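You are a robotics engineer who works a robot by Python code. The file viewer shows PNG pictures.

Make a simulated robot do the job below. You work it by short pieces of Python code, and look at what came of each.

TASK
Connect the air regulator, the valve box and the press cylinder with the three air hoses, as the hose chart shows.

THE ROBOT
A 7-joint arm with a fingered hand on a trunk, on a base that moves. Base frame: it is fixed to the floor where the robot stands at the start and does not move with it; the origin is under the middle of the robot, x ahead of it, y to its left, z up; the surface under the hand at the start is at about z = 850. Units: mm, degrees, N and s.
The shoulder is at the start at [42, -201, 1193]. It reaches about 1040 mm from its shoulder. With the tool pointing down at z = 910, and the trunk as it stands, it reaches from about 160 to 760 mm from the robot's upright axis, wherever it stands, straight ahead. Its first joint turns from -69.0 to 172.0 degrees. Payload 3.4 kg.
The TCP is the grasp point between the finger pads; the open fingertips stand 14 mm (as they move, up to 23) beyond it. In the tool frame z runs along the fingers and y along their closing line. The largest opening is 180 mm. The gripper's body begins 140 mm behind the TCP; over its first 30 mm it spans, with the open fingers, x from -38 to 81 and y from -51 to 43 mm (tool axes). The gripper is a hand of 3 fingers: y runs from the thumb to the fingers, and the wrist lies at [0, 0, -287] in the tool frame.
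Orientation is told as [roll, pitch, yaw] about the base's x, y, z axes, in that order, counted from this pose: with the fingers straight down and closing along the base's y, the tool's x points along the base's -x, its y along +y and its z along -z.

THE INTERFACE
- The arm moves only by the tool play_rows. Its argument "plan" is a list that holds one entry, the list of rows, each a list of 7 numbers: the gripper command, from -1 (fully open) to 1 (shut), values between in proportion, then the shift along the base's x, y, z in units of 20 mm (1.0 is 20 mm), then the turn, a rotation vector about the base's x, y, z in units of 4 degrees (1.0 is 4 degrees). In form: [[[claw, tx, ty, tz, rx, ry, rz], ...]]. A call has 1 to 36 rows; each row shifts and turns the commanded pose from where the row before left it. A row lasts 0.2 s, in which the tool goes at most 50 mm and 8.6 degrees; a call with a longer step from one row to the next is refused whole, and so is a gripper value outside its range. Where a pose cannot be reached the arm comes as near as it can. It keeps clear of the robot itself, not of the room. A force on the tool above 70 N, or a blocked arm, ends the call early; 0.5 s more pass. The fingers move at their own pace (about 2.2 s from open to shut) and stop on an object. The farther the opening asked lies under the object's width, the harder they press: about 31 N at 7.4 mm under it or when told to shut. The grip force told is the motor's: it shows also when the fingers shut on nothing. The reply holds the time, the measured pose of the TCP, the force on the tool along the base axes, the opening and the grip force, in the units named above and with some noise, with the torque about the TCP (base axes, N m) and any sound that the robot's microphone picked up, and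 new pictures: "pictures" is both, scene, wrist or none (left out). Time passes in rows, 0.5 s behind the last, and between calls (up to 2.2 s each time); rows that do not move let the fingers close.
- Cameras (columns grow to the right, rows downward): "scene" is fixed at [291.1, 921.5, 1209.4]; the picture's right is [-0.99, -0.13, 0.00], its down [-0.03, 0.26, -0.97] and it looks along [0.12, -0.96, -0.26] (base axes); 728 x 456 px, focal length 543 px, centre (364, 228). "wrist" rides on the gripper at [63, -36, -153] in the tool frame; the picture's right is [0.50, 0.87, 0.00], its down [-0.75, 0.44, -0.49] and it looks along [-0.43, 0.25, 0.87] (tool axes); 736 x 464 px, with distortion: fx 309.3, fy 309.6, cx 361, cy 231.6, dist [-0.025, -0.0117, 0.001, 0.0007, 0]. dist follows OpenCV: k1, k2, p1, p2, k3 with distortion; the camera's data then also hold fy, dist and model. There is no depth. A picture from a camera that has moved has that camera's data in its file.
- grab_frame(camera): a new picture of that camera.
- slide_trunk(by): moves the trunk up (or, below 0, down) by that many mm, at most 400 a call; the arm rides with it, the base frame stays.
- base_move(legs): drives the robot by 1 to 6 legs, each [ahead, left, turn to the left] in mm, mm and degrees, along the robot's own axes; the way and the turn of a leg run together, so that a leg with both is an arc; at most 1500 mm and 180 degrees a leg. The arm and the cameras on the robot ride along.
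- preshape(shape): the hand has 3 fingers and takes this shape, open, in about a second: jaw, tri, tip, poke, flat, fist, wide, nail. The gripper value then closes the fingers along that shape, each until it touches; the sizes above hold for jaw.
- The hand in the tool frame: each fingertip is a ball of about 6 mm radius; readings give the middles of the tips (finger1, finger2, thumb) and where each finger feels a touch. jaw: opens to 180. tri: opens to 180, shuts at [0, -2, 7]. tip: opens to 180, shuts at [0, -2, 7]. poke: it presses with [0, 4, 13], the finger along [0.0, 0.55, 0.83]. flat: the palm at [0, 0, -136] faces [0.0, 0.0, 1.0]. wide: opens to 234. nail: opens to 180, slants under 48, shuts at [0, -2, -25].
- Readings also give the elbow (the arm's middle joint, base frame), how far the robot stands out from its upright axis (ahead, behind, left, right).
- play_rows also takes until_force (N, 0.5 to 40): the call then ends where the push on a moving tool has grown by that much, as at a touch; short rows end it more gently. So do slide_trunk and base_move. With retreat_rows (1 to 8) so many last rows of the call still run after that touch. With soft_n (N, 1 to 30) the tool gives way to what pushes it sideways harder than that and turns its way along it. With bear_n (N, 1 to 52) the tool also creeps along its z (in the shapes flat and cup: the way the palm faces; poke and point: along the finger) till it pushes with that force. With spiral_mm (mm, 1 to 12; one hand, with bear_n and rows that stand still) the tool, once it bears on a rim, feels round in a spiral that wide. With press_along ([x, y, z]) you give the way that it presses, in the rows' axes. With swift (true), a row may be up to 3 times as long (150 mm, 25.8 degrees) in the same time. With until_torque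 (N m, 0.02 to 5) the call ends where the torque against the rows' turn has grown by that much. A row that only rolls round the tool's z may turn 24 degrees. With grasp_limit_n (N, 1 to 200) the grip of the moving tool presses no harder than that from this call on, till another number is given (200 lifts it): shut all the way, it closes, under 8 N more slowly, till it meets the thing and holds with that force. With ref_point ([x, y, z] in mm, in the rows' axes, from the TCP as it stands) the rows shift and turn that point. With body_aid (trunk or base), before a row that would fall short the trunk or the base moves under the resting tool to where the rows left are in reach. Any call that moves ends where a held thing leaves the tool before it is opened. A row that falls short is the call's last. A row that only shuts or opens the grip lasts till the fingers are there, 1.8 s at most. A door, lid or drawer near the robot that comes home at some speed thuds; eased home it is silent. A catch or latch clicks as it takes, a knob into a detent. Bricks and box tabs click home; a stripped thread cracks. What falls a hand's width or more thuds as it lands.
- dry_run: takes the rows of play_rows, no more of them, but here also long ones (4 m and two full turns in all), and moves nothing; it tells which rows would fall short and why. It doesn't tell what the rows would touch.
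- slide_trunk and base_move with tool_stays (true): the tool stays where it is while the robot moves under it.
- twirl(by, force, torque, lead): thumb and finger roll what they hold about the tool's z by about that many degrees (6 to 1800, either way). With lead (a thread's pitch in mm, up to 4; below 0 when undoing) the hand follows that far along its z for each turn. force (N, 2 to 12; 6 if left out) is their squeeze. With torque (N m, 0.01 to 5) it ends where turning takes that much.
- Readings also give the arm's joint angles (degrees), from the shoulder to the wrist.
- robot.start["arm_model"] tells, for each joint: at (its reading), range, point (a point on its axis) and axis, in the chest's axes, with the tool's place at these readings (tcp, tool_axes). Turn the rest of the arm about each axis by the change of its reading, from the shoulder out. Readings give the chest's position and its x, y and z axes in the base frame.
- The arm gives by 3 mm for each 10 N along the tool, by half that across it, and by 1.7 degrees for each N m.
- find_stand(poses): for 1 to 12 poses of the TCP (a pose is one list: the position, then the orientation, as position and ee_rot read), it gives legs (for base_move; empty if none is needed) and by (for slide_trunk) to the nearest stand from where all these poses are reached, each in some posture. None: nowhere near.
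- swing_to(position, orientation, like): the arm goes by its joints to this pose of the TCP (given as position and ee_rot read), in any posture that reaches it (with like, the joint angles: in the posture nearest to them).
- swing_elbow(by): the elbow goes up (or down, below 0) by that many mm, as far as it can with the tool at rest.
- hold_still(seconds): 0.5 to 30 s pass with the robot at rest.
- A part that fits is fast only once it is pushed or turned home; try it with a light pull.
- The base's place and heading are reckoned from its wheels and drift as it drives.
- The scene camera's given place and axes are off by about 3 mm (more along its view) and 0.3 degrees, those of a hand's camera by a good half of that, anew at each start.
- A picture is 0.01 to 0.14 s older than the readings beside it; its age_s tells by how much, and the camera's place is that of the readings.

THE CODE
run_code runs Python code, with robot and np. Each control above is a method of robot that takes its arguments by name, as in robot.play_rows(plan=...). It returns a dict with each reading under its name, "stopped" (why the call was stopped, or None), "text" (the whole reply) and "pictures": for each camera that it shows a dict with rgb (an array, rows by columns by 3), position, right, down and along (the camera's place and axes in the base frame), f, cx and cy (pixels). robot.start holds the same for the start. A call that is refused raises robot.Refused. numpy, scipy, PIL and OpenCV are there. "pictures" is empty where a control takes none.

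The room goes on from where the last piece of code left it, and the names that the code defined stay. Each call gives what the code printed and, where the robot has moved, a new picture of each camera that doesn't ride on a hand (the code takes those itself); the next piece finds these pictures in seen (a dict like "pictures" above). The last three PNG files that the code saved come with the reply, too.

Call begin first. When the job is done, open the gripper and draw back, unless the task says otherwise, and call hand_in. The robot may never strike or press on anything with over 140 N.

Request:
begin()

```text
The code runs in /workdir/runs/start0.
time: 0.0
position: [373.3, -263.8, 1173.7]
ee_rot: [0.1, 0.0, -0.1]
wrist_force: [-0.2, -0.6, 0.7]
wrist_torque: [-0.02, -0.03, 0.01]
width: 180.1
finger_force: 0.0
shape: jaw
fingertips: [[82.8, 47.5, 7.2], [-83.0, 47.6, 6.3], [0.0, -96.3, 7.4]]
joint angles: [2.6, 134.7, 18.5, 112.6, -43.4, 85.2, 118.9]
elbow: [81.7, -467.8, 1468.6]
trunk travel left (down, up): [-300.0, 242.0]
robot x, y, heading: [0.8, 1.9, -0.1]
stands out: [465.0, 255.0, 238.0, 560.0]
chest position: [24.0, -5.8, 1194.1]
chest axes: [[0.9973, 0.0004, -0.0739], [0.0, 1.0, 0.0047], [0.0739, -0.0047, 0.9973]]
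at 0 s; pictures: scene
```

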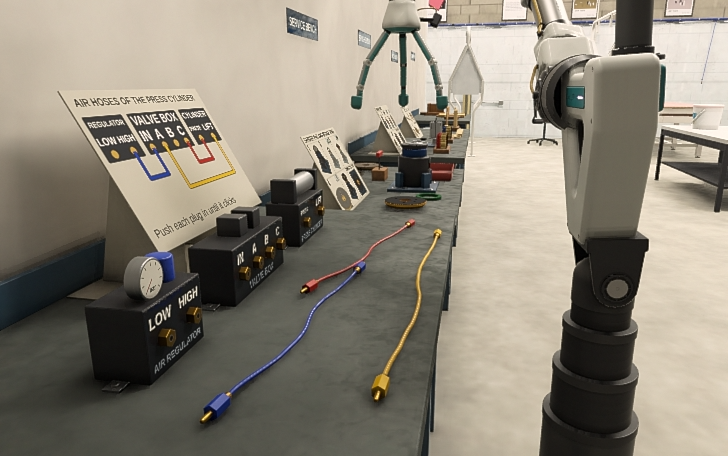

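```python
from PIL import Image
import json
print({k:v for k,v in robot.start.items() if k not in('pictures','text')})
r=robot.grab_frame(camera='wrist')
print(r.keys())
p=r['pictures']['wrist']
print({k:v for k,v in p.items() if k!='rgb'})
Image.fromarray(p['rgb']).save('w.png')
s=robot.grab_frame(camera='scene')['pictures']['scene']
print({k:v for k,v in s.items() if k!='rgb'})
im=Image.fromarray(s['rgb']); im.crop((40,70,400,420)).resize((1440,1400),Image.LANCZOS).save('s.png')
```

```text
{'stopped': None, 'time': 0.0, 'position': [373.3, -263.8, 1173.7], 'ee_rot': [0.1, 0.0, -0.1], 'wrist_force': [-0.2, -0.6, 0.7], 'wrist_torque': [-0.02, -0.03, 0.01], 'width': 180.1, 'finger_force': 0.0, 'shape': 'jaw', 'fingertips': [[82.8, 47.5, 7.2], [-83.0, 47.6, 6.3], [0.0, -96.3, 7.4]], 'joint angles': [2.6, 134.7, 18.5, 112.6, -43.4, 85.2, 118.9], 'elbow': [81.7, -467.8, 1468.6], 'trunk travel left (down, up)': [-300.0, 242.0], 'robot x, y, heading': [0.8, 1.9, -0.1], 'stands out': [465.0, 255.0, 238.0, 560.0], 'chest position': [24.0, -5.8, 1194.1], 'chest axes': [[0.9973, 0.0004, -0.0739], [0.0, 1.0, 0.0047], [0.0739, -0.0047, 0.9973]], 'arm_model': {'at': [2.63, 134.74, 18.53, 112.57, -43.38, 85.16, 118.89], 'range': [[-66.0, 170.0], [-23.0, 147.0], [-147.0, 147.0], [2.0, 144.0], [-164.0, 164.0], [-115.0, 115.0], [-172.0, 172.0]], 'point': [[17.6, -120.4, 1.0], [17.6, -195.3, 1.4], [13.7, -276.9, 82.9], [34.6, -460.1, 281.9], [144.9, -423.9, 303.7], [325.1, -250.1, 295.4], [329.2, -250.5, 240.6]], 'axis': [[-0.0004, -1.0, 0.0047], [-0.9989, 0.0001, -0.0478], [-0.0339, -0.7069, 0.7065], [-0.3494, 0.6707, 0.6543], [0.8776, 0.4788, -0.0221], [-0.4794, 0.8765, -0.0437], [0.0756, -0.0084, -0.9971]], 'slides': [False, False, False, False, False, False, False], 'tcp': [346.8, -252.4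, 9.0], 'tool_axes': [[-0.9971, 0.0021, -0.0756], [0.0027, 1.0, -0.0082], [0.0756, -0.0084, -0.9971]]}}
dict_keys(['stopped', 'text', 'taken', 'pictures'])
{'position': array([ 311.5, -300.7, 1325.6]), 'right': array([-0.4972,  0.8676,  0.0024]), 'down': array([0.7557, 0.4318, 0.4925]), 'along': array([ 0.4262,  0.2466, -0.8704]), 'f': 309.3, 'cx': 361.0, 'cy': 231.6, 'fy': 309.6, 'dist': array([-0.025 , -0.0117,  0.001 ,  0.0007,  0.    ]), 'model': 'radial', 'age_s': 0.036}
{'position': array([ 291.1,  921.5, 1209.4]), 'right': array([-0.9918, -0.1275,  0.    ]), 'down': array([-0.0333,  0.2587, -0.9654]), 'along': array([ 0.1231, -0.9575, -0.2608]), 'f': 543.3, 'cx': 364.0, 'cy': 228.0, 'age_s': 0.095}
at 0 s; pictures: w.png, s.png
```

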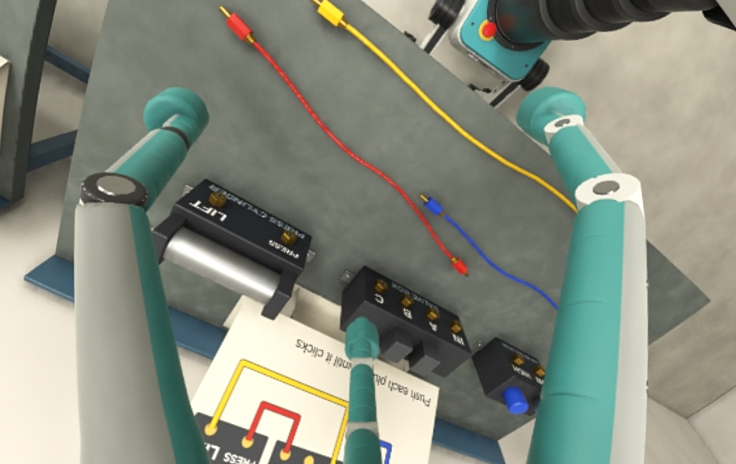

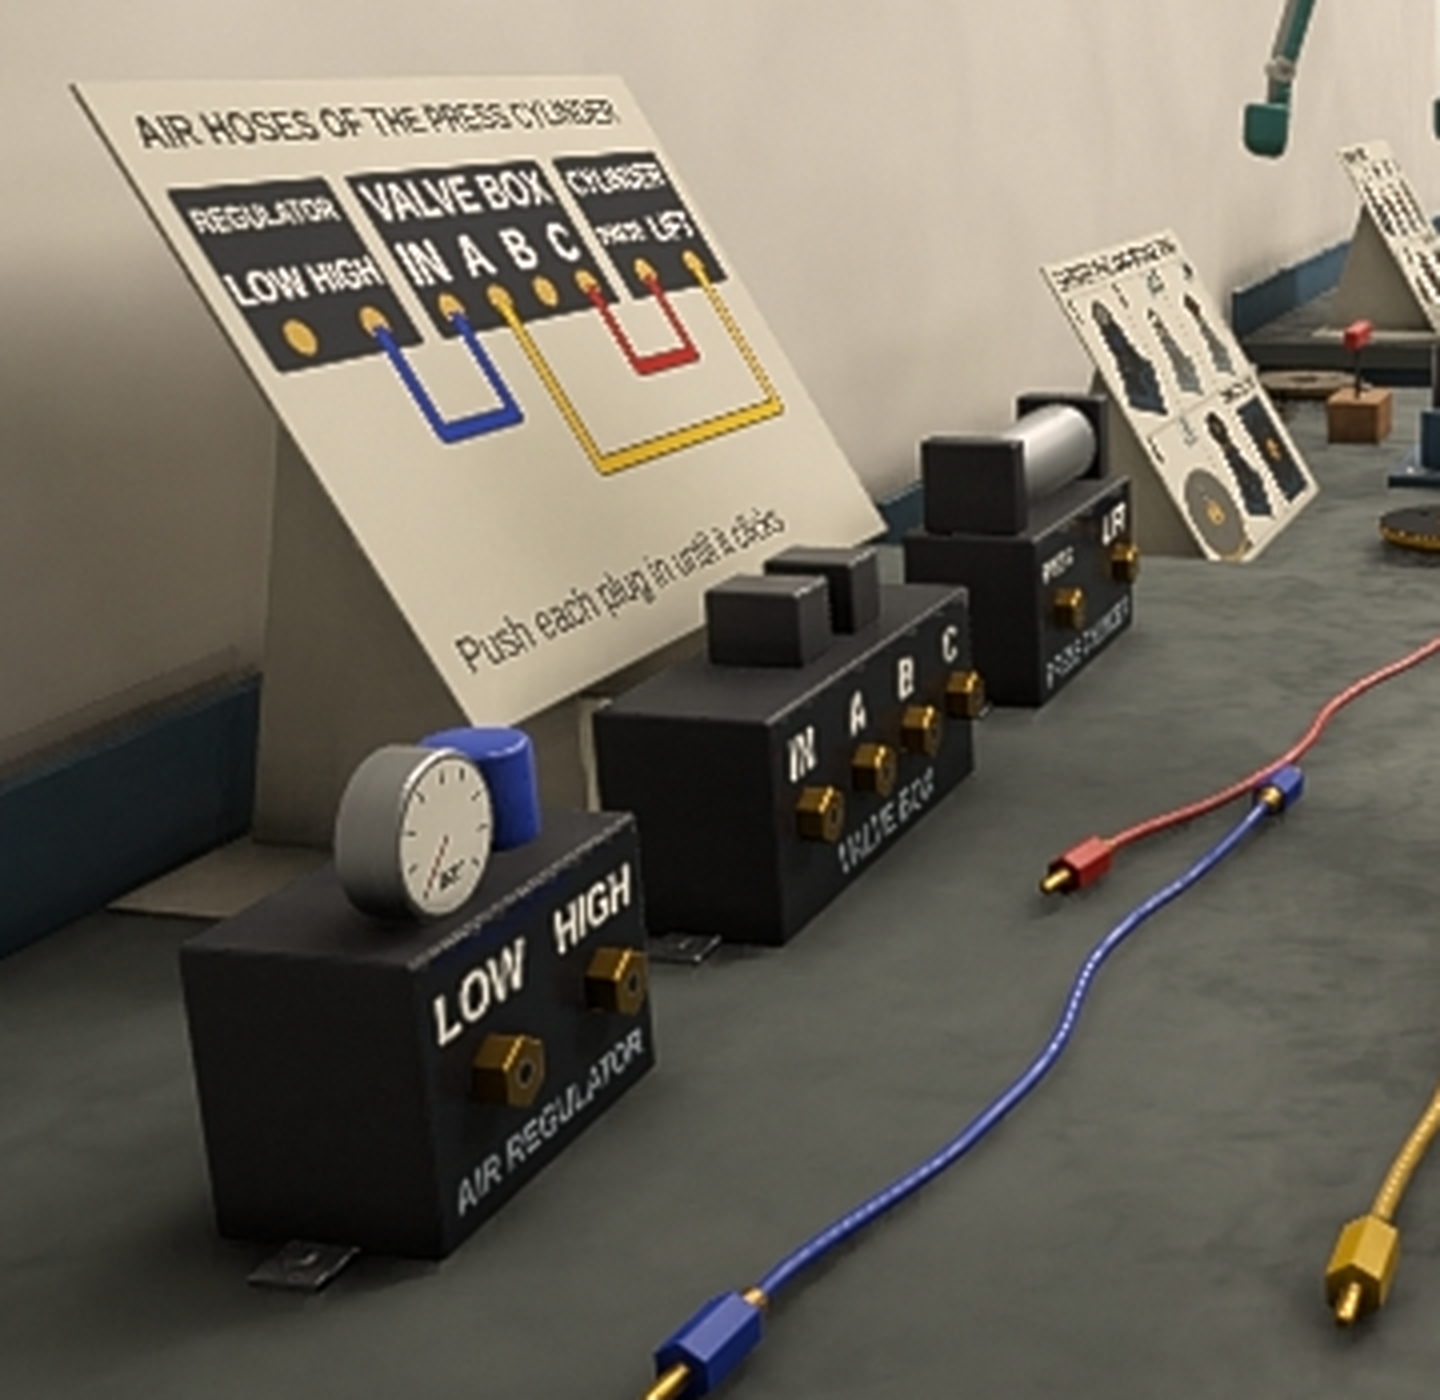

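```python
import cv2
from scipy.spatial.transform import Rotation as Rot
np.set_printoptions(precision=1,suppress=True,linewidth=150)
def ray(p,u,v):
    if 'dist' in p:
        K=np.array([[p['f'],0,p['cx']],[0,p['fy'],p['cy']],[0,0,1]])
        x,y=cv2.undistortPoints(np.array([[[u,v]]],float),K,np.array(p['dist'],float))[0,0]
    else:
        x=(u-p['cx'])/p['f']; y=(v-p['cy'])/p['f']
    d=np.array(p['along'])+x*np.array(p['right'])+y*np.array(p['down'])
    return np.array(p['position'],float),d/np.linalg.norm(d)
def onz(p,u,v,z):
    o,d=ray(p,u,v); return o+d*(z-o[2])/d[2]
def proj(p,P):
    P=np.atleast_2d(np.array(P,float))-p['position']
    c=np.stack([P@p['right'],P@p['down'],P@p['along']],1)
    if 'dist' in p:
        K=np.array([[p['f'],0,p['cx']],[0,p['fy'],p['cy']],[0,0,1]])
        return cv2.projectPoints(c,np.zeros(3),np.zeros(3),K,np.array(p['dist'],float))[0][:,0]
    return np.stack([p['cx']+p['f']*c[:,0]/c[:,2],p['cy']+p['f']*c[:,1]/c[:,2]],1)
def tri(obs):
    A=np.zeros((3,3));b=np.zeros(3);rs=[]
    for p,u,v in obs:
        o,d=ray(p,u,v);M=np.eye(3)-np.outer(d,d);A+=M;b+=M@o;rs.append((o,M))
    X=np.linalg.solve(A,b)
    return X,np.array([np.linalg.norm(M@(X-o)) for o,M in rs])
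w0=p; s0=s
sp=lambda u,v:(40+u/4-0.5,70+v/4-0.5)
for n,(a,b) in dict(LOW=((525,1075),(540,373)),HIGH=((632,985),(518,359)),IN=((832,818),(457,327)),A=((885,772),(432,313)),B=((930,733),(406,300)),C=((975,697),(380,286)),PRESS=((1075,610),(289,236)),LIFT=((1132,565),(217,199))).items():
    print(n,*tri([(s0,*sp(*a)),(w0,*b)]))
for n,(u,v) in dict(b1=(217,407),b2=(360,267),r1=(311,285),r2=(410,223),y1=(381,387),y2=(437,233)).items(): print(n,onz(s0,u,v,858))
for n,(u,v) in dict(b2=(433,206),r1=(459,266),r2=(238,26),y2=(331,13)).items(): print(n,onz(w0,u,v,858))
```

```text
LOW [622.7 326.8 899.1] [9. 9.]
HIGH [616.6 255.7 896.9] [6.6 6.6]
IN [604.2  83.2 897.4] [7.1 7.1]
A [600.2  20.7 896.5] [6.2 6.2]
B [597.5 -39.2 896.3] [6.5 6.5]
C [592.  -97.6 897.2] [7. 7.]
PRESS [ 580.3 -276.1  895.9] [5.2 5.2]
LIFT [ 572.7 -396.3  895.7] [7. 7.]
b1 [522.1 412.9 858. ]
b2 [427.4 -77.  858. ]
r1 [501.1  30.7 858. ]
r2 [ 346.1 -432.5  858. ]
y1 [344.3 348.6 858. ]
y2 [ 277.5 -345.3  858. ]
b2 [438.7 -88.6 858. ]
r1 [513.7  26.5 858. ]
r2 [ 356.  -455.8  858. ]
y2 [ 285.4 -358.   858. ]
at 0 s; pictures: none, as the robot has not moved
```

```python
import time
R0=np.diag([-1.,1,-1])
def Rof(e): return Rot.from_euler('xyz',e,degrees=True).as_matrix()@R0
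def eof(R): return Rot.from_matrix(R@R0).as_euler('xyz',degrees=True)
S={'last':robot.start,'g':-1.0}
def show(r,extra=()):
    ks=['stopped','position','ee_rot','wrist_force','wrist_torque','width','finger_force']+list(extra)
    print(' | '.join(f"{k}:{r.get(k)}" for k in ks))
def play(rows,**kw):
    r=robot.play_rows(plan=[[list(map(float,x)) for x in rows]],**kw); S['last']=r; S['g']=float(rows[-1][0]); return r
def pose(): return np.array(S['last']['position'],float),Rof(S['last']['ee_rot'])
def mkrows(dp,dR=None,g=None,step=25,rstep=6,n=None):
    g=S['g'] if g is None else g
    rv=np.zeros(3) if dR is None else Rot.from_matrix(dR).as_rotvec(degrees=True)
    if n is None: n=max(1,int(np.ceil(max(np.linalg.norm(dp)/step,np.linalg.norm(rv)/rstep))))
    return [[g,*(np.array(dp)/n/20),*(rv/n/4)] for _ in range(n)]
def goto(P,e=None,g=None,step=25,rstep=6,tail=1,**kw):
    p,R=pose()
    dR=None if e is None else (Rof(e) if np.ndim(e)==1 else e)@R.T
    rows=mkrows(np.array(P,float)-p,dR,g,step,rstep)
    rows+= [[rows[-1][0],0,0,0,0,0,0]]*tail
    while rows:
        r=play(rows[:36],**kw); rows=rows[36:]
        if r['stopped']: break
    return r
def grip(g,n=2,**kw): return play([[g,0,0,0,0,0,0]]*n,**kw)
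def wp(): return robot.grab_frame(camera='wrist')['pictures']['wrist']
def sc(): return robot.grab_frame(camera='scene')['pictures']['scene']
def save(p,name,box=None,k=2):
    im=Image.fromarray(p['rgb'])
    if box: im=im.crop(box)
    im.resize((int(im.width*k),int(im.height*k)),Image.BICUBIC).save(name)
for g in (0,0.5,0.7,0.8,0.9,1):
    r=grip(g); print(g,r['width'],r['fingertips'])
print(r['text'])
save(wp(),'w.png')
```

```text
0 89.9 [[44.0, 26.4, 7.1], [-43.8, 26.2, 7.1], [0.0, -50.8, 7.7]]
0.5 45.0 [[25.0, 13.7, 7.7], [-25.2, 13.9, 6.2], [0.5, -29.4, 6.7]]
0.7 25.1 [[18.1, 9.4, 7.7], [-17.4, 9.4, 6.6], [-0.5, -19.5, 8.6]]
0.8 17.9 [[12.5, 8.2, 6.0], [-13.0, 7.8, 7.0], [0.7, -15.7, 5.8]]
0.9 6.9 [[6.2, 3.2, 6.3], [-5.7, 3.3, 5.4], [0.0, -8.2, 6.1]]
1 0.0 [[2.4, 3.4, 7.8], [-3.3, 4.0, 7.9], [-0.1, 0.9, 4.0]]
time: 8.8
position: [371.1, -262.0, 1175.0]
ee_rot: [0.1, 0.1, -0.1]
wrist_force: [-0.3, 0.8, 0.0]
mean force: [0.25, 0.08, 0.11]
wrist_torque: [-0.02, 0.01, -0.02]
width: 0.0
finger_force: 31.0
shape: jaw
fingertips: [[2.4, 3.4, 7.8], [-3.3, 4.0, 7.9], [-0.1, 0.9, 4.0]]
joint angles: [2.7, 134.9, 18.6, 112.6, -43.1, 85.3, 119.0]
elbow: [78.4, -466.5, 1469.6]
joints allow a turn about the tool's z of: [60.0, -310.0]
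trunk travel left (down, up): [-300.0, 242.0]
robot x, y, heading: [0.8, 1.9, -0.1]
stands out: [450.0, 255.0, 238.0, 560.0]
chest position: [24.0, -5.8, 1194.1]
chest axes: [[0.9973, 0.0004, -0.0739], [0.0, 1.0, 0.0047], [0.0739, -0.0047, 0.9973]]
at 9 s; pictures: scene, w.png
```

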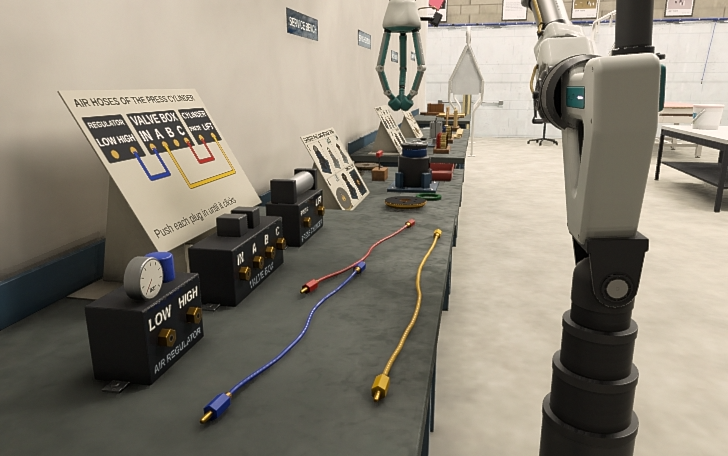

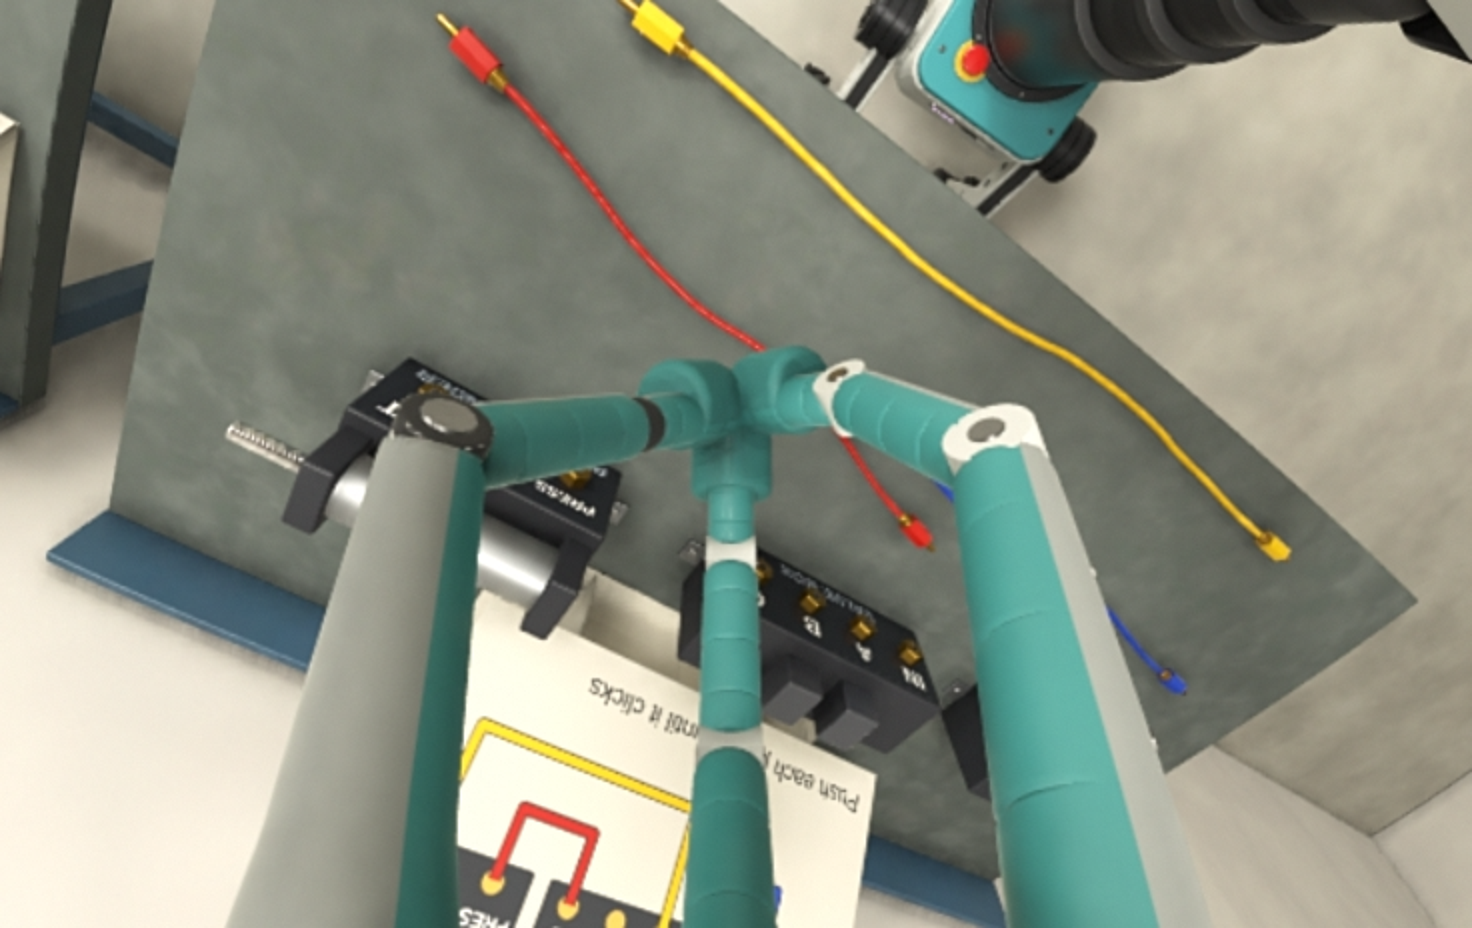

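```python
ims=[]
for sh in ('tri','tip','nail'):
    r=robot.preshape(shape=sh); S['last']=r; S['g']=-1
    print(sh,r['width'],r['fingertips'],r['position'])
    for g in (0.5,0.7,0.8,0.9):
        r=grip(g); print(g,r['width'],r['fingertips'])
        if g==0.8: ims.append(wp()['rgb'])
Image.fromarray(np.vstack(ims)).save('w.png')
```

```text
tri 178.8 [[78.2, 45.3, 10.4], [-77.9, 44.7, 10.5], [0.5, -94.2, 7.5]] [371.1, -262.0, 1175.0]
0.5 45.4 [[24.7, 14.7, 7.0], [-24.9, 14.4, 6.6], [0.1, -28.7, 7.3]]
0.7 26.8 [[17.2, 10.1, 7.4], [-16.4, 10.0, 7.3], [-0.3, -20.1, 6.6]]
0.8 18.4 [[13.0, 8.1, 6.8], [-13.0, 6.7, 6.7], [-0.4, -14.6, 7.0]]
0.9 8.3 [[7.5, 2.6, 6.0], [-6.6, 2.8, 6.3], [0.3, -9.0, 6.3]]
tip 180.0 [[83.0, 48.5, 8.5], [-83.5, 48.2, 8.4], [-0.5, -96.2, 8.4]] [371.1, -262.0, 1175.0]
0.5 44.0 [[24.2, 13.7, 7.0], [-25.2, 13.5, 6.8], [0.3, -28.8, 7.0]]
0.7 27.7 [[16.9, 9.6, 6.9], [-17.5, 9.7, 6.9], [-0.5, -19.1, 7.0]]
0.8 18.4 [[12.8, 6.4, 7.9], [-12.3, 6.7, 7.6], [-0.2, -15.0, 7.1]]
0.9 7.9 [[9.6, 5.4, 7.0], [-8.7, 4.7, 6.3], [0.0, -11.1, 7.0]]
nail 179.6 [[83.1, 48.7, 7.0], [-83.5, 47.8, 8.1], [0.0, -95.8, 7.1]] [371.1, -262.0, 1175.0]
0.5 44.3 [[24.9, 14.9, -24.8], [-24.5, 14.9, -25.0], [0.4, -29.4, -24.8]]
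0.7 26.4 [[16.7, 9.7, -25.1], [-16.5, 9.6, -25.5], [-0.8, -19.7, -25.6]]
0.8 18.2 [[12.8, 8.4, -25.1], [-13.3, 8.5, -25.9], [0.3, -14.8, -24.0]]
0.9 9.0 [[8.6, 5.6, -24.1], [-9.5, 6.2, -24.8], [-0.7, -11.0, -24.3]]
at 30 s; pictures: scene, w.png
```

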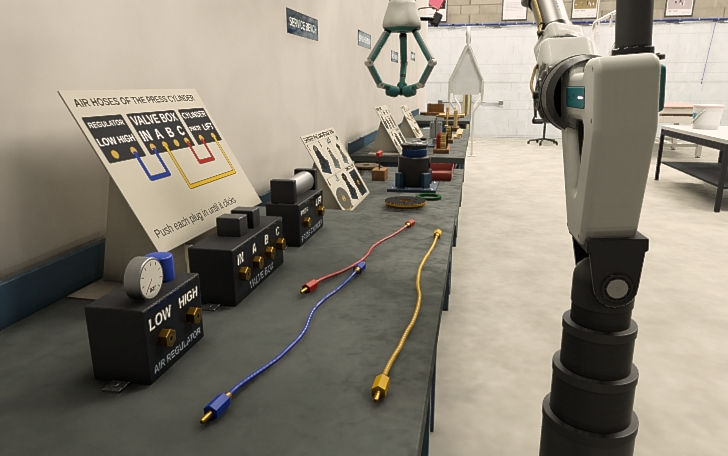

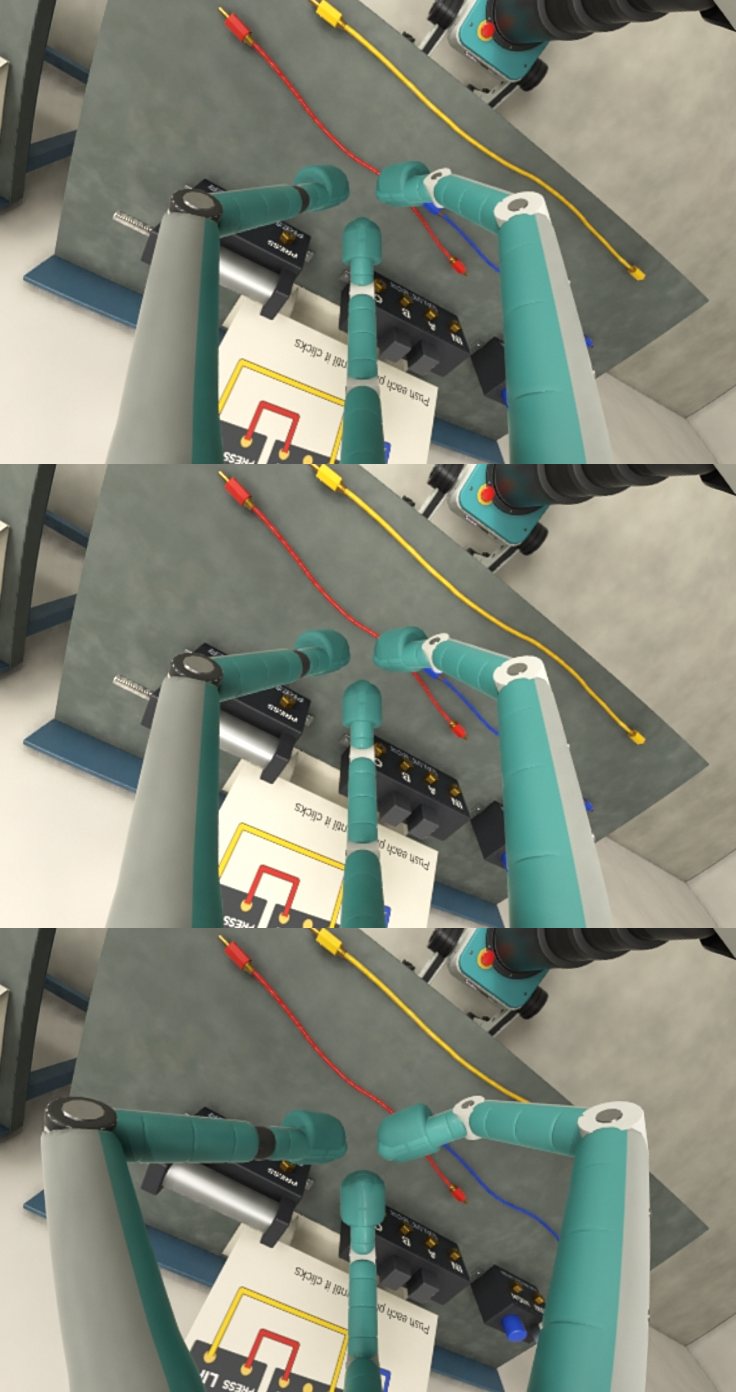

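```python
r=robot.preshape(shape='jaw'); S['last']=r; S['g']=-1
V={}
r=goto([430,-60,1020],[0,0,0],g=-0.6,tail=3); show(r,['joint angles','elbow','chest position'])
V['a']=wp(); save(V['a'],'a.png')
r=goto([450,40,960],[0,0,0],tail=3); show(r,['joint angles','elbow','chest position'])
V['b']=wp(); save(V['b'],'b.png')
```

```text
stopped:None | position:[429.3, -58.7, 1018.3] | ee_rot:[0.0, -0.1, -0.1] | wrist_force:[0.3, 0.2, -0.4] | wrist_torque:[-0.03, -0.02, -0.01] | width:142.7 | finger_force:0.1 | joint angles:[-48.2, 147.2, 61.3, 110.5, -62.6, 74.8, 156.1] | elbow:[318.9, -386.3, 1389.7] | chest position:[24.9, -5.3, 1193.7]
stopped:None | position:[434.5, -36.4, 1005.1] | ee_rot:[0.1, -0.2, -0.1] | wrist_force:[-0.3, 1.0, 0.0] | wrist_torque:[-0.02, 0.0, 0.0] | width:142.7 | finger_force:0.0 | joint angles:[-67.1, 147.0, 81.6, 108.2, -74.7, 87.1, 163.7] | elbow:[359.6, -384.4, 1304.1] | chest position:[23.1, -2.8, 1198.6]
at 35 s; pictures: scene, a.png, b.png
```

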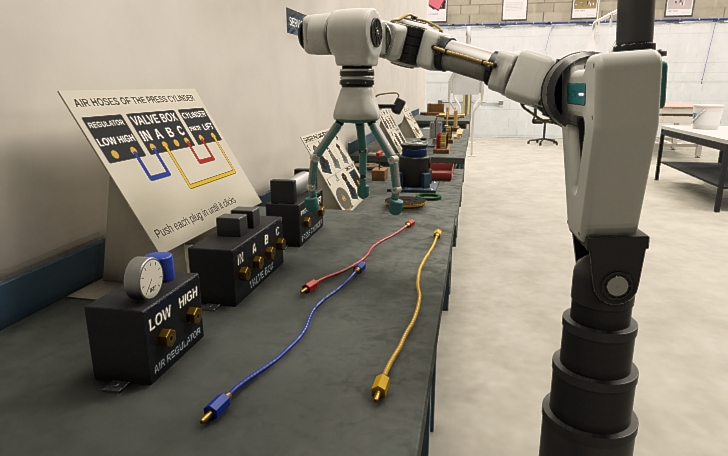

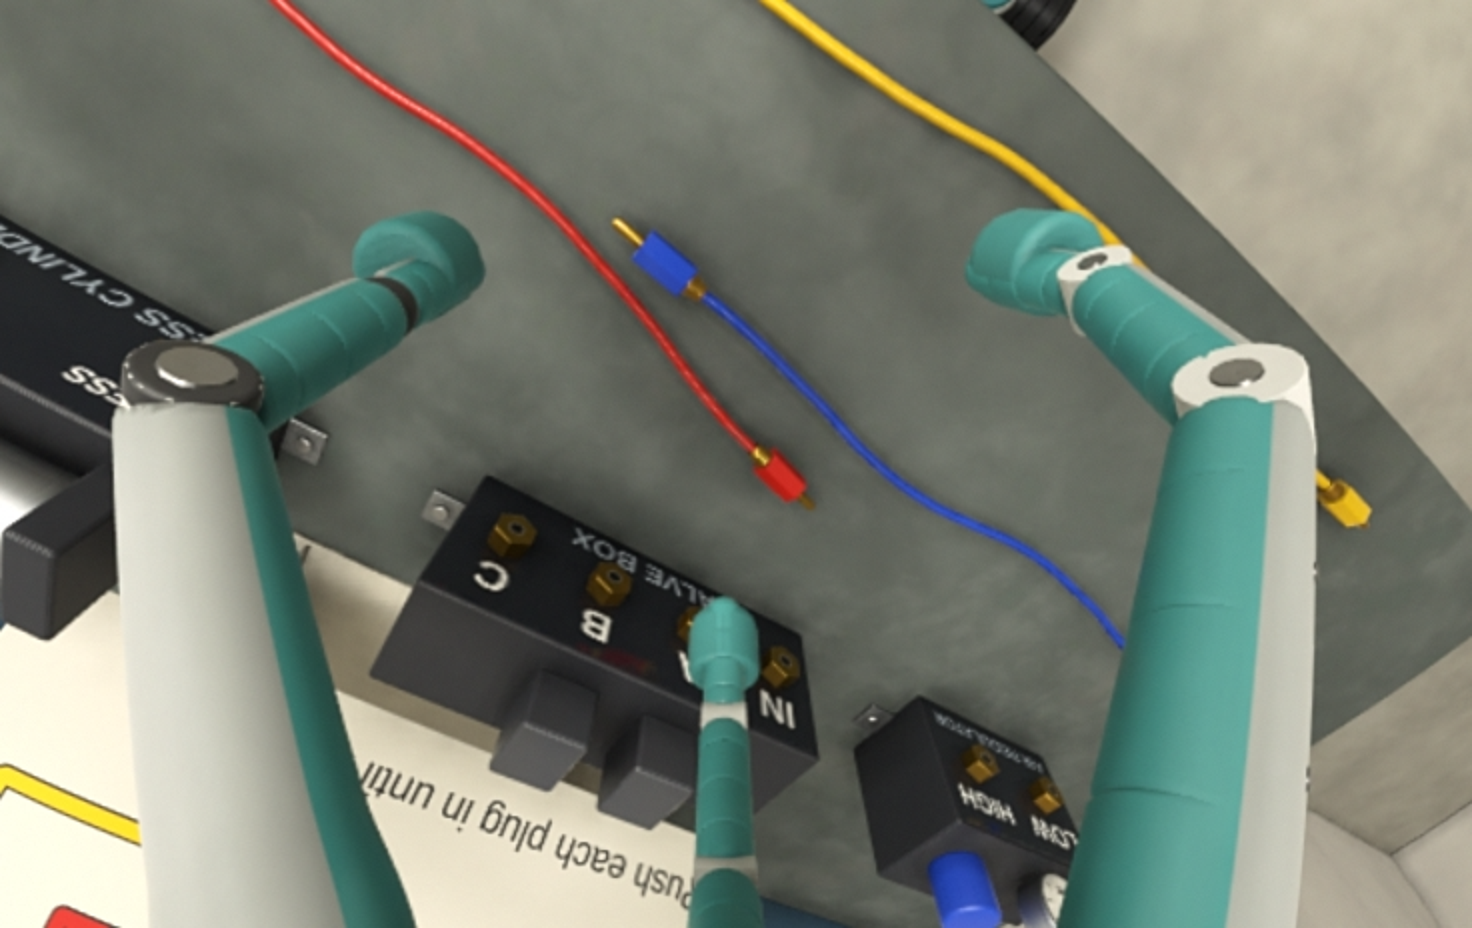

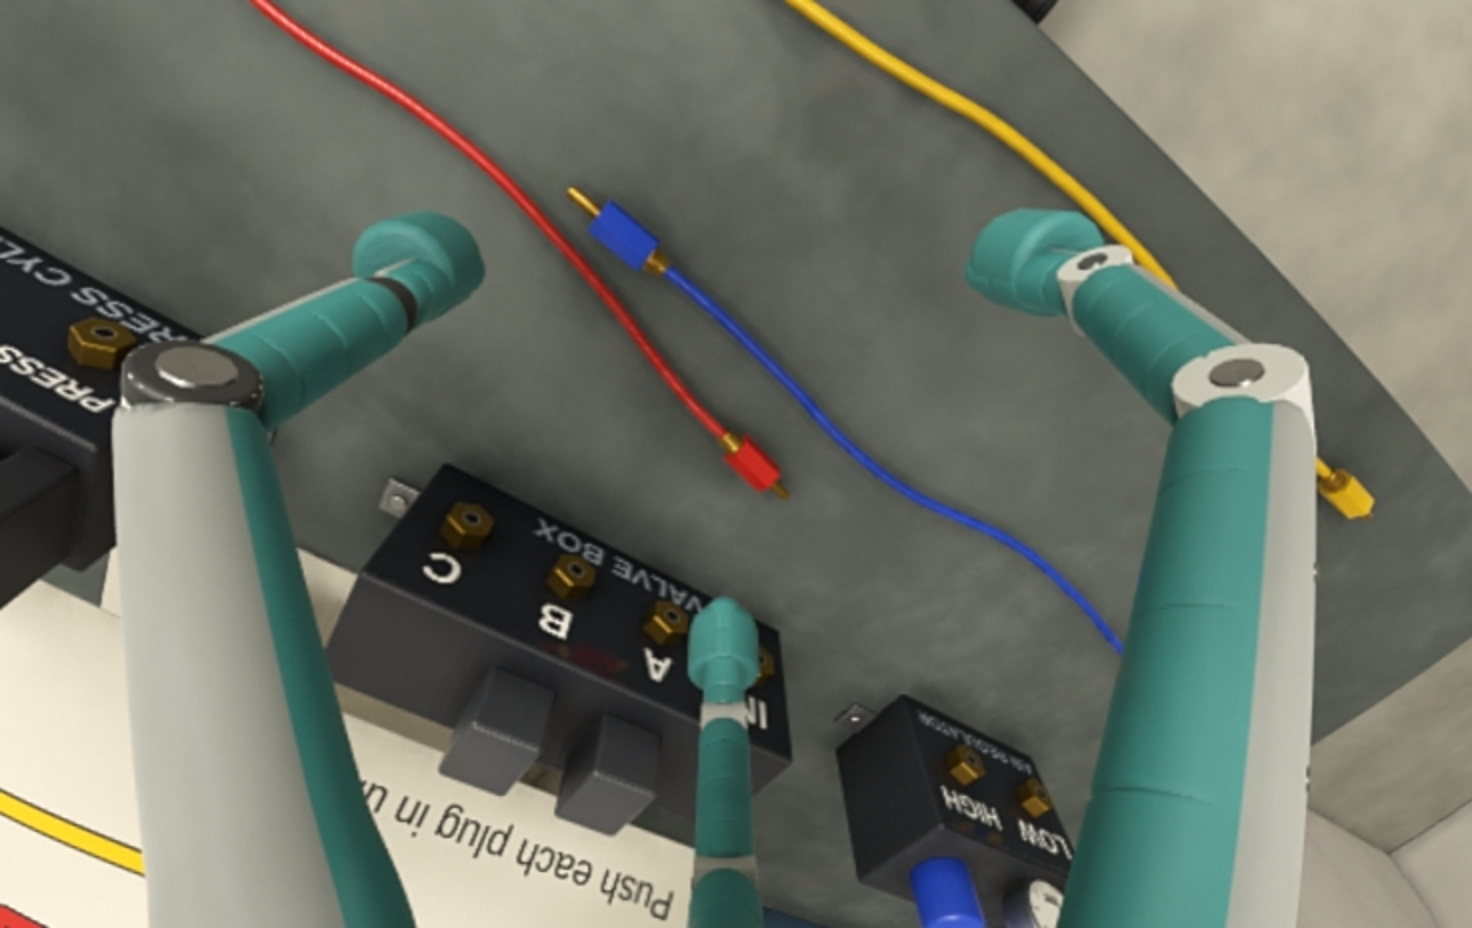

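```python
print(S['last']['text'])
AM=robot.start['arm_model']
q0=np.array(AM['at']);PT=np.array(AM['point']);AX=np.array(AM['axis']);AX/=np.linalg.norm(AX,axis=1)[:,None];RG=np.array(AM['range'])
def fk_chest(q):
    R=np.eye(3);t=np.zeros(3);pts=[]
    for i in range(7):
        pts.append(R@PT[i]+t)
        Ri=Rot.from_rotvec(AX[i]*np.radians(q[i]-q0[i])).as_matrix()
        t=t+R@(PT[i]-Ri@PT[i]);R=R@Ri
    return R@np.array(AM['tcp'])+t,R@np.array(AM['tool_axes']).T,np.array(pts)
def fk(q,r=None):
    r=r or S['last'];C=np.array(r['chest axes']).T;c=np.array(r['chest position'])
    p,R,pts=fk_chest(q);return C@p+c,C@R,pts@C.T+c
p_,R_,pts=fk(S['last']['joint angles']);print(p_,eof(R_),pts)
from scipy.optimize import least_squares
def ik(P,R,qi,r=None,w=0.02):
    def f(q):
        p,Rr,_=fk(q,r);return np.r_[p-P,Rot.from_matrix(Rr@R.T).as_rotvec(degrees=True)*3,w*(q-qi)]
    s=least_squares(f,np.clip(qi,RG[:,0]+1,RG[:,1]-1),bounds=(RG[:,0],RG[:,1]))
    return s.x,np.linalg.norm(s.fun[:6])
def sols(P,e,n=30,r=None):
    out=[];rng=np.random.default_rng(0)
    for i in range(n):
        q,err=ik(np.array(P,float),Rof(e),rng.uniform(RG[:,0],RG[:,1]),r,w=0.002)
        if err<1: out.append((np.min(np.minimum(q-RG[:,0],RG[:,1]-q)),q,fk(q,r)[2][3]))
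    return sorted(out,key=lambda x:-x[0])
for P,e in [([560,-250,900],[0,0,0]),([560,0,900],[0,0,0]),([430,-80,865],[0,0,-90]),([430,-80,865],[0,0,90])]:
    print(P,e)
    for m,q,el in sols(P,e)[:6]: print('  ',round(m),q,el)
```

```text
time: 34.7
position: [434.5, -36.4, 1005.1]
ee_rot: [0.1, -0.2, -0.1]
wrist_force: [-0.3, 1.0, 0.0]
wrist_torque: [-0.02, 0.0, 0.0]
width: 142.7
finger_force: 0.0
shape: jaw
fingertips: [[67.9, 38.7, 7.1], [-68.2, 39.1, 6.6], [0.2, -78.0, 7.3]]
joint angles: [-67.1, 147.0, 81.6, 108.2, -74.7, 87.1, 163.7]
elbow: [359.6, -384.4, 1304.1]
out of reach, approached as far as the arm can: row 2 (row 2: joint 1, 2 at its end (1 is at the shoulder); short by 20.0 mm and 0.0 degrees)
joints allow a turn about the tool's z of: [10.0, -330.0]
trunk travel left (down, up): [-300.0, 242.0]
robot x, y, heading: [0.7, 1.9, -0.1]
stands out: [543.0, 255.0, 238.0, 458.0]
chest position: [23.1, -2.8, 1198.6]
chest axes: [[0.9975, 0.0002, -0.0713], [0.0001, 1.0, 0.0033], [0.0713, -0.0033, 0.9974]]
[ 431.8  -31.  1006.8] [-0.2 -0.4 -0. ] [[  40.7 -123.2 1197.9]
 [  40.8 -198.1 1198. ]
 [ 132.3 -260.9 1229.5]
 [ 363.9 -380.9 1304.1]
 [ 425.7 -280.3 1306.9]
 [ 430.   -30.2 1294. ]
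 [ 430.3  -30.3 1239. ]]
[560, -250, 900] [0, 0, 0]
   27 [ 94.2  53.6 -92.   90.1 -89.8  88.2 126.5] [ 294.9 -488.7 1198.5]
   11 [-55.2 135.3  40.9  91.  -66.8  65.2 121.7] [ 300.7 -453.8 1325. ]
   11 [-53.9 136.3  38.5  91.2 -65.2  63.7 121.1] [ 301.3 -449.4 1332.4]
   7 [-58.6 133.2  46.7  90.8 -70.4  68.4 123.1] [ 299.6 -462.6 1308.1]
   5 [-61.2 131.8  51.1  90.6 -72.9  70.7 123.9] [ 298.8 -468.2 1295.7]
   0 [-66.  127.8  63.  112.7  97.3 -75.3 -33.3] [ 288.7 -484.4 1273.3]
[560, 0, 900] [0, 0, 0]
   25 [ 109.2   20.5 -115.    83.   -72.7   72.9  146.7] [ 401.8 -305.8 1282.3]
   0 [  67.8   18.1  -60.1  104.7   69.2 -115.   -14.7] [ 383.7 -291.6 1047.4]
   0 [ 127.8    7.6 -147.    86.4  -41.    51.6  132.5] [ 374.5 -231.7 1389.1]
   0 [  67.8   18.1  -60.1  104.7   69.2 -115.   -14.7] [ 383.7 -291.6 1047.4]
   0 [ 127.8    7.6 -147.    86.4  -41.    51.6  132.5] [ 374.5 -231.7 1389.1]
   0 [  68.1   16.4  -51.1   84.1 -120.8  115.   142. ] [ 387.9 -283.  1052.1]
[430, -80, 865] [0, 0, -90]
   28 [ 111.5   36.5 -118.9  112.6  -83.3   68.  -108.8] [ 356.2 -404.1 1282. ]
   18 [  77.3   40.5  -76.7  112.7 -100.8   96.9 -109.8] [ 342.7 -424.2 1115.9]
   17 [  76.4   40.3  -75.6  112.8 -101.2   97.6 -110. ] [ 342.  -423.5 1111.4]
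   0 [ -62.3  146.6   53.1  112.7  -79.1   61.7 -109.9] [ 355.5 -388.5 1315.5]
   0 [ -65.6  144.8   57.4  112.7  -81.5   65.2 -109.2] [ 356.1 -397.6 1297.2]
   0 [ -61.8  146.8   52.5  112.8  -78.8   61.2 -110. ] [ 355.3 -387.1 1318.1]
[430, -80, 865] [0, 0, 90]
   31 [ 95.8  40.7 -99.2 112.5 -91.8  82.   71.9] [ 353.2 -424.8 1203. ]
   10 [ 125.2   28.1 -137.3  113.1  -72.4   52.8   67.3] [ 351.7 -360.1 1359.5]
   1 [-63.9 145.7  55.2 112.7 -80.3  63.4  70.5] [ 355.8 -393.2 1306.6]
   0 [-61.6 147.   52.1 112.8 -78.6  60.9  69.9] [ 355.2 -386.3 1319.7]
   0 [  56.5   35.4  -58.8  134.2   72.  -115.   -93.7] [ 312.1 -399.2 1011. ]
   0 [-66.  144.6  57.9 112.6 -81.7  65.5  70.9] [ 356.1 -398.6 1295.1]
at 35 s; pictures: none, as the robot has not moved
```

```python
r=goto([400,-150,1080],[0,0,0],tail=0); r=goto([360,-330,1150],[0,0,0],tail=2); show(r,['joint angles','elbow'])
qa=np.array(r['joint angles'])
for m,q,el in sols([360,-400,1150],[0,0,0],n=40)[:10]: print('  ',round(m),q,el)
qb,err=ik(np.array([360,-400,1150.]),Rof([0,0,0]),np.array([120,50,-110,110,-80,100,120.]));print(qb,err)
for t in np.linspace(0,1,9):
    p_,R_,pts=fk(qa+(qb-qa)*t);print(p_,eof(R_),pts[3])
```

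```text
stopped:None | position:[358.5, -330.8, 1150.6] | ee_rot:[0.0, 0.0, 0.0] | wrist_force:[-0.5, 0.2, 0.4] | wrist_torque:[-0.03, -0.02, 0.01] | width:142.7 | finger_force:0.0 | joint angles:[-32.8, 106.1, 67.6, 112.4, -65.4, 111.4, 130.4] | elbow:[130.2, -561.9, 1300.2]
   18 [ 14.7 117.1   4.9 107.2 -59.4  96.8 107.7] [  37.4 -543.3 1379. ]
   15 [ 16.7 132.5  -9.2 108.5 -48.6  83.7  97.7] [  13.4 -489.4 1455.1]
   10 [  8.1 108.5  18.2 106.7 -65.  105.1 112.4] [  60.2 -563.8 1331.9]
   6 [  1.9 105.   27.4 106.5 -67.3 108.8 114.2] [  72.  -569.9 1311.1]
   4 [ -2.3 103.5  32.9 106.4 -68.4 110.6 115. ] [  77.9 -572.2 1301.4]
   1 [ 165.4   79.1 -132.2  106.3  -70.5  114.1  116.6] [  90.2 -575.5 1282.3]
   0 [ 156.3  -23.   126.6  110.3 -143.   -73.7 -149.7] [ 225.2  -75.7 1512.5]
   0 [ 161.6   79.7 -127.7  106.2  -71.   115.   117. ] [  93.3 -576.1 1277.7]
   0 [ 14.7 147.  -19.5 110.4 -36.4  73.2  85.6] [   9.9 -420.8 1515.2]
   0 [ 170.   -13.7  143.4  113.1 -158.8  -65.1 -133.6] [ 155.2 -129.5 1559.6]
[ 161.5   79.7 -127.7  106.2  -71.   115.   117. ] 0.02219735497063495
[ 354.8 -324.8 1153.7] [-0.1 -0.1 -0.1] [ 130.1 -563.6 1299.3]
[ 341.2 -366.9 1157.2] [-0.1 -0.8 -6.2] [  85.3 -572.5 1297.3]
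[ 329.2 -394.6 1149.9] [  2.8  -0.8 -10.2] [  54.  -579.9 1276.5]
[ 325.4 -405.  1136.3] [  6.6  -0.2 -11.2] [  42.6 -584.9 1248. ]
[ 331.1 -401.2 1123.7] [ 9.7  0.3 -9.3] [  50.3 -587.1 1224. ]
[ 342.7 -390.1 1118.1] [10.8  0.4 -5.6] [  70.  -586.6 1214.1]
[ 354.6 -381.1 1121.5] [ 9.1  0.3 -1.8] [  90.7 -584.  1222.5]
[ 361.7 -382.7 1132.9] [5.1 0.1 0.5] [ 101.2 -580.1 1246.5]
[ 360. -400. 1150.] [ 0. -0. -0.] [  93.3 -576.1 1277.7]
at 39 s; pictures: scene
```

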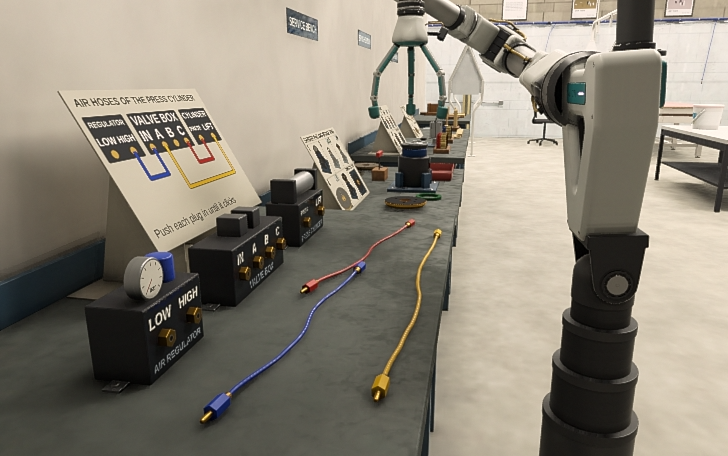

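```python
T=np.array([430,-200,1030.])
qb,err=ik(T,Rof([0,0,0]),np.array([120,50,-110,110,-80,90,130.]));print(qb,err)
path=np.array([fk(qa+(qb-qa)*t)[0] for t in np.linspace(0,1,9)]);print(path)
if path[:,2].min()>990 and path[:,0].max()<480:
    r=robot.swing_to(position=list(T),orientation=[0,0,0],like=list(qb));S['last']=r;print(r['text'])
    V['c']=wp();save(V['c'],'a.png')
```

```text
[ 123.5   56.9 -108.2  113.3  -72.8   90.3  143.8] 0.002482695350972506
[[ 354.8 -324.8 1153.7]
 [ 348.9 -355.8 1134.6]
 [ 350.  -362.8 1105.9]
 [ 361.5 -343.  1076.4]
 [ 379.8 -301.5 1054.3]
 [ 397.1 -250.3 1041.9]
 [ 409.  -205.9 1035.1]
 [ 418.1 -185.  1030. ]
 [ 430.  -200.  1030. ]]
time: 45.1
position: [431.0, -199.5, 1030.6]
ee_rot: [0.0, 0.1, 0.0]
wrist_force: [0.1, 0.3, -0.1]
wrist_torque: [0.02, -0.03, 0.02]
width: 142.7
finger_force: 0.0
shape: jaw
fingertips: [[67.9, 38.7, 7.1], [-68.2, 39.1, 6.6], [0.2, -78.0, 7.3]]
joint angles: [-30.6, 129.8, 45.3, 114.4, -60.7, 79.3, 138.1]
elbow: [221.2, -481.7, 1367.3]
trunk travel left (down, up): [-305.0, 238.0]
robot x, y, heading: [0.8, 1.9, -0.1]
stands out: [532.0, 255.0, 238.0, 574.0]
chest position: [30.0, -5.8, 1171.2]
chest axes: [[0.9955, 0.0004, -0.095], [0.0, 1.0, 0.0046], [0.095, -0.0046, 0.9955]]
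at 45 s; pictures: scene, a.png
```

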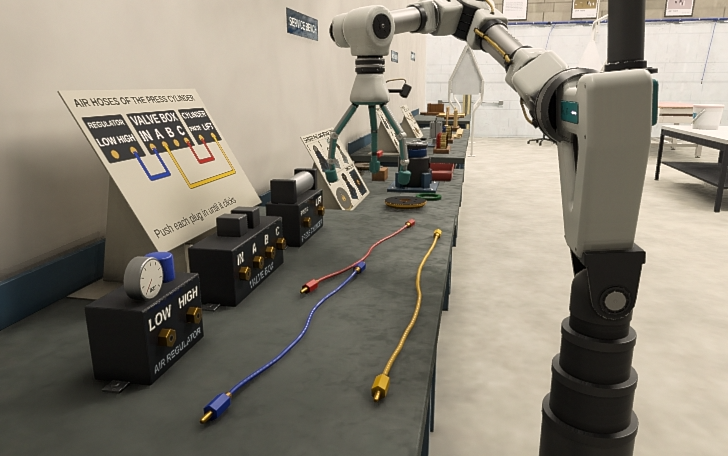

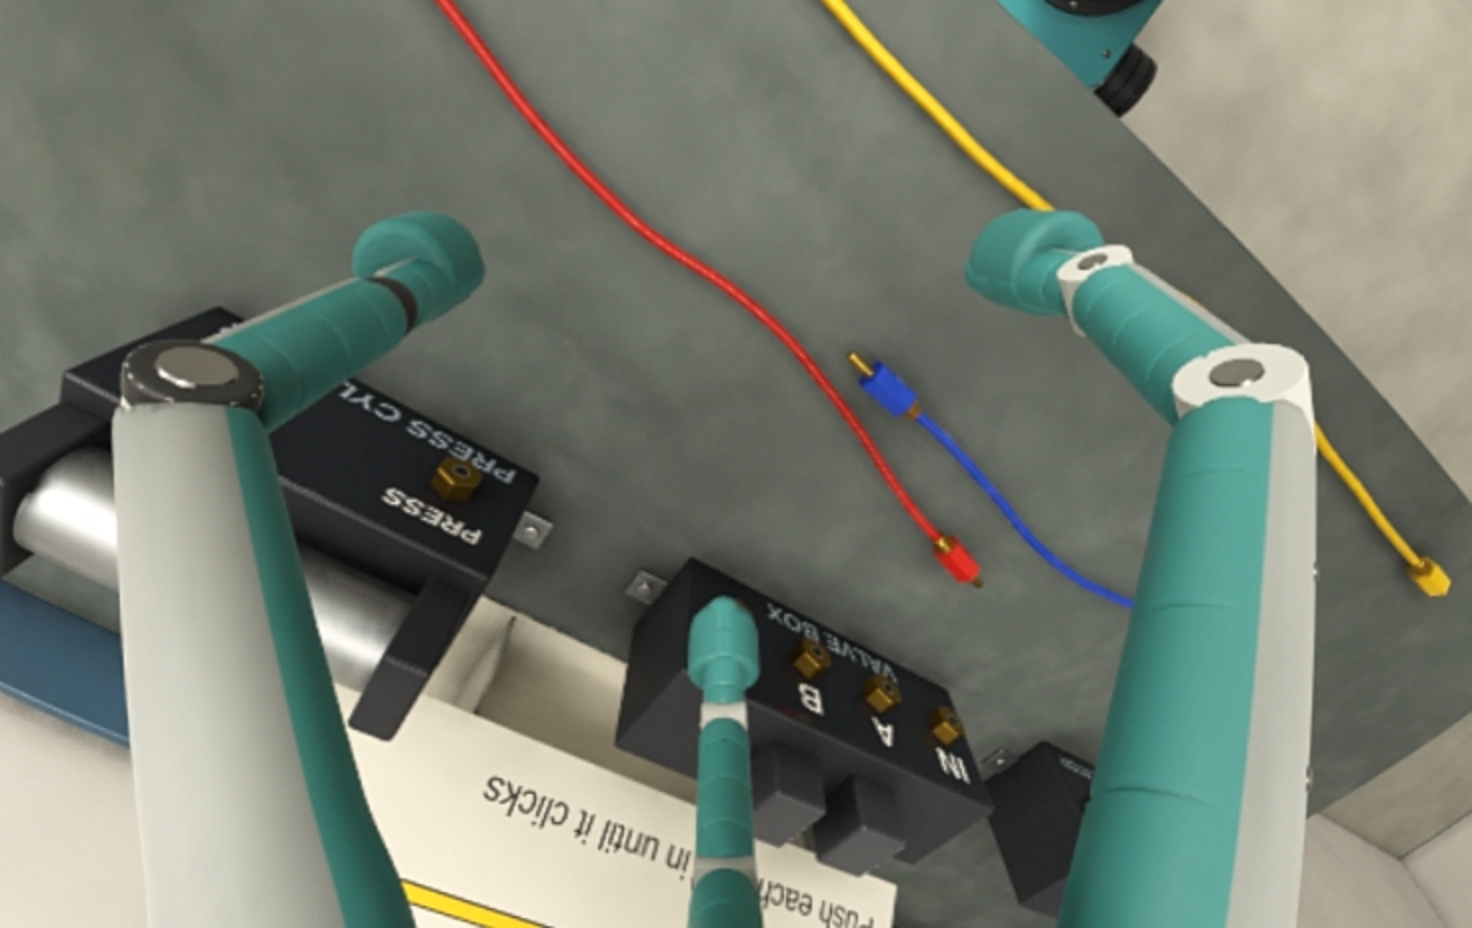

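```python
def dry(P,e):
    p,R=pose();rows=mkrows(np.array(P,float)-p,Rof(e)@R.T,n=8)
    r=robot.dry_run(plan=[[list(map(float,x)) for x in rows]]);print(P,e,r['text'])
dry([560,0,900],[0,0,0]); dry([560,-100,900],[0,0,0]);dry([550,-400,900],[0,0,0]);dry([500,30,865],[0,0,70]);dry([350,-440,865],[0,0,-100])
for ps in ([[560,0,900,0,0,0]],[[560,260,900,0,0,0],[520,410,865,0,0,70]]):
    print(robot.find_stand(poses=ps))
```

```text
[560, 0, 900] [0, 0, 0] would fall short: row 6, 7, 8 (row 6: joint 1, 2 at its end (1 is at the shoulder); short by 15.0 mm and 0.0 degrees; another posture of the arm reaches the last pose; with body_aid the robot looks for a place from which the rows are in reach)
fingertips at the last pose, as now bent (base frame): [[491.0, 38.0, 893.0], [627.0, 38.0, 893.0], [559.0, -79.0, 893.0]]
[560, -100, 900] [0, 0, 0] every row is in reach
fingertips at the last pose, as now bent (base frame): [[491.0, -62.0, 893.0], [627.0, -62.0, 893.0], [559.0, -179.0, 893.0]]
[550, -400, 900] [0, 0, 0] every row is in reach
fingertips at the last pose, as now bent (base frame): [[481.0, -362.0, 893.0], [617.0, -362.0, 893.0], [549.0, -479.0, 893.0]]
[500, 30, 865] [0, 0, 70] would fall short: row 6, 7, 8 (row 6: joint 1, 2 at its end (1 is at the shoulder); short by 27.0 mm and 6.0 degrees; another posture of the arm reaches the last pose; with body_aid the robot looks for a place from which the rows are in reach)
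fingertips at the last pose, as now bent (base frame): [[439.0, -21.0, 857.0], [485.0, 107.0, 858.0], [572.0, 3.0, 857.0]]
[350, -440, 865] [0, 0, -100] every row is in reach
fingertips at the last pose, as now bent (base frame): [[399.0, -381.0, 857.0], [376.0, -515.0, 858.0], [272.0, -427.0, 857.0]]
{'stopped': None, 'text': 'legs: []\nby: 0.0', 'legs': [], 'by': 0.0, 'pictures': {}}
{'stopped': None, 'text': 'legs: [[75.0, 150.0, 0.0]]\nby: 0.0', 'legs': [[75.0, 150.0, 0.0]], 'by': 0.0, 'pictures': {}}
at 45 s; pictures: scene
```

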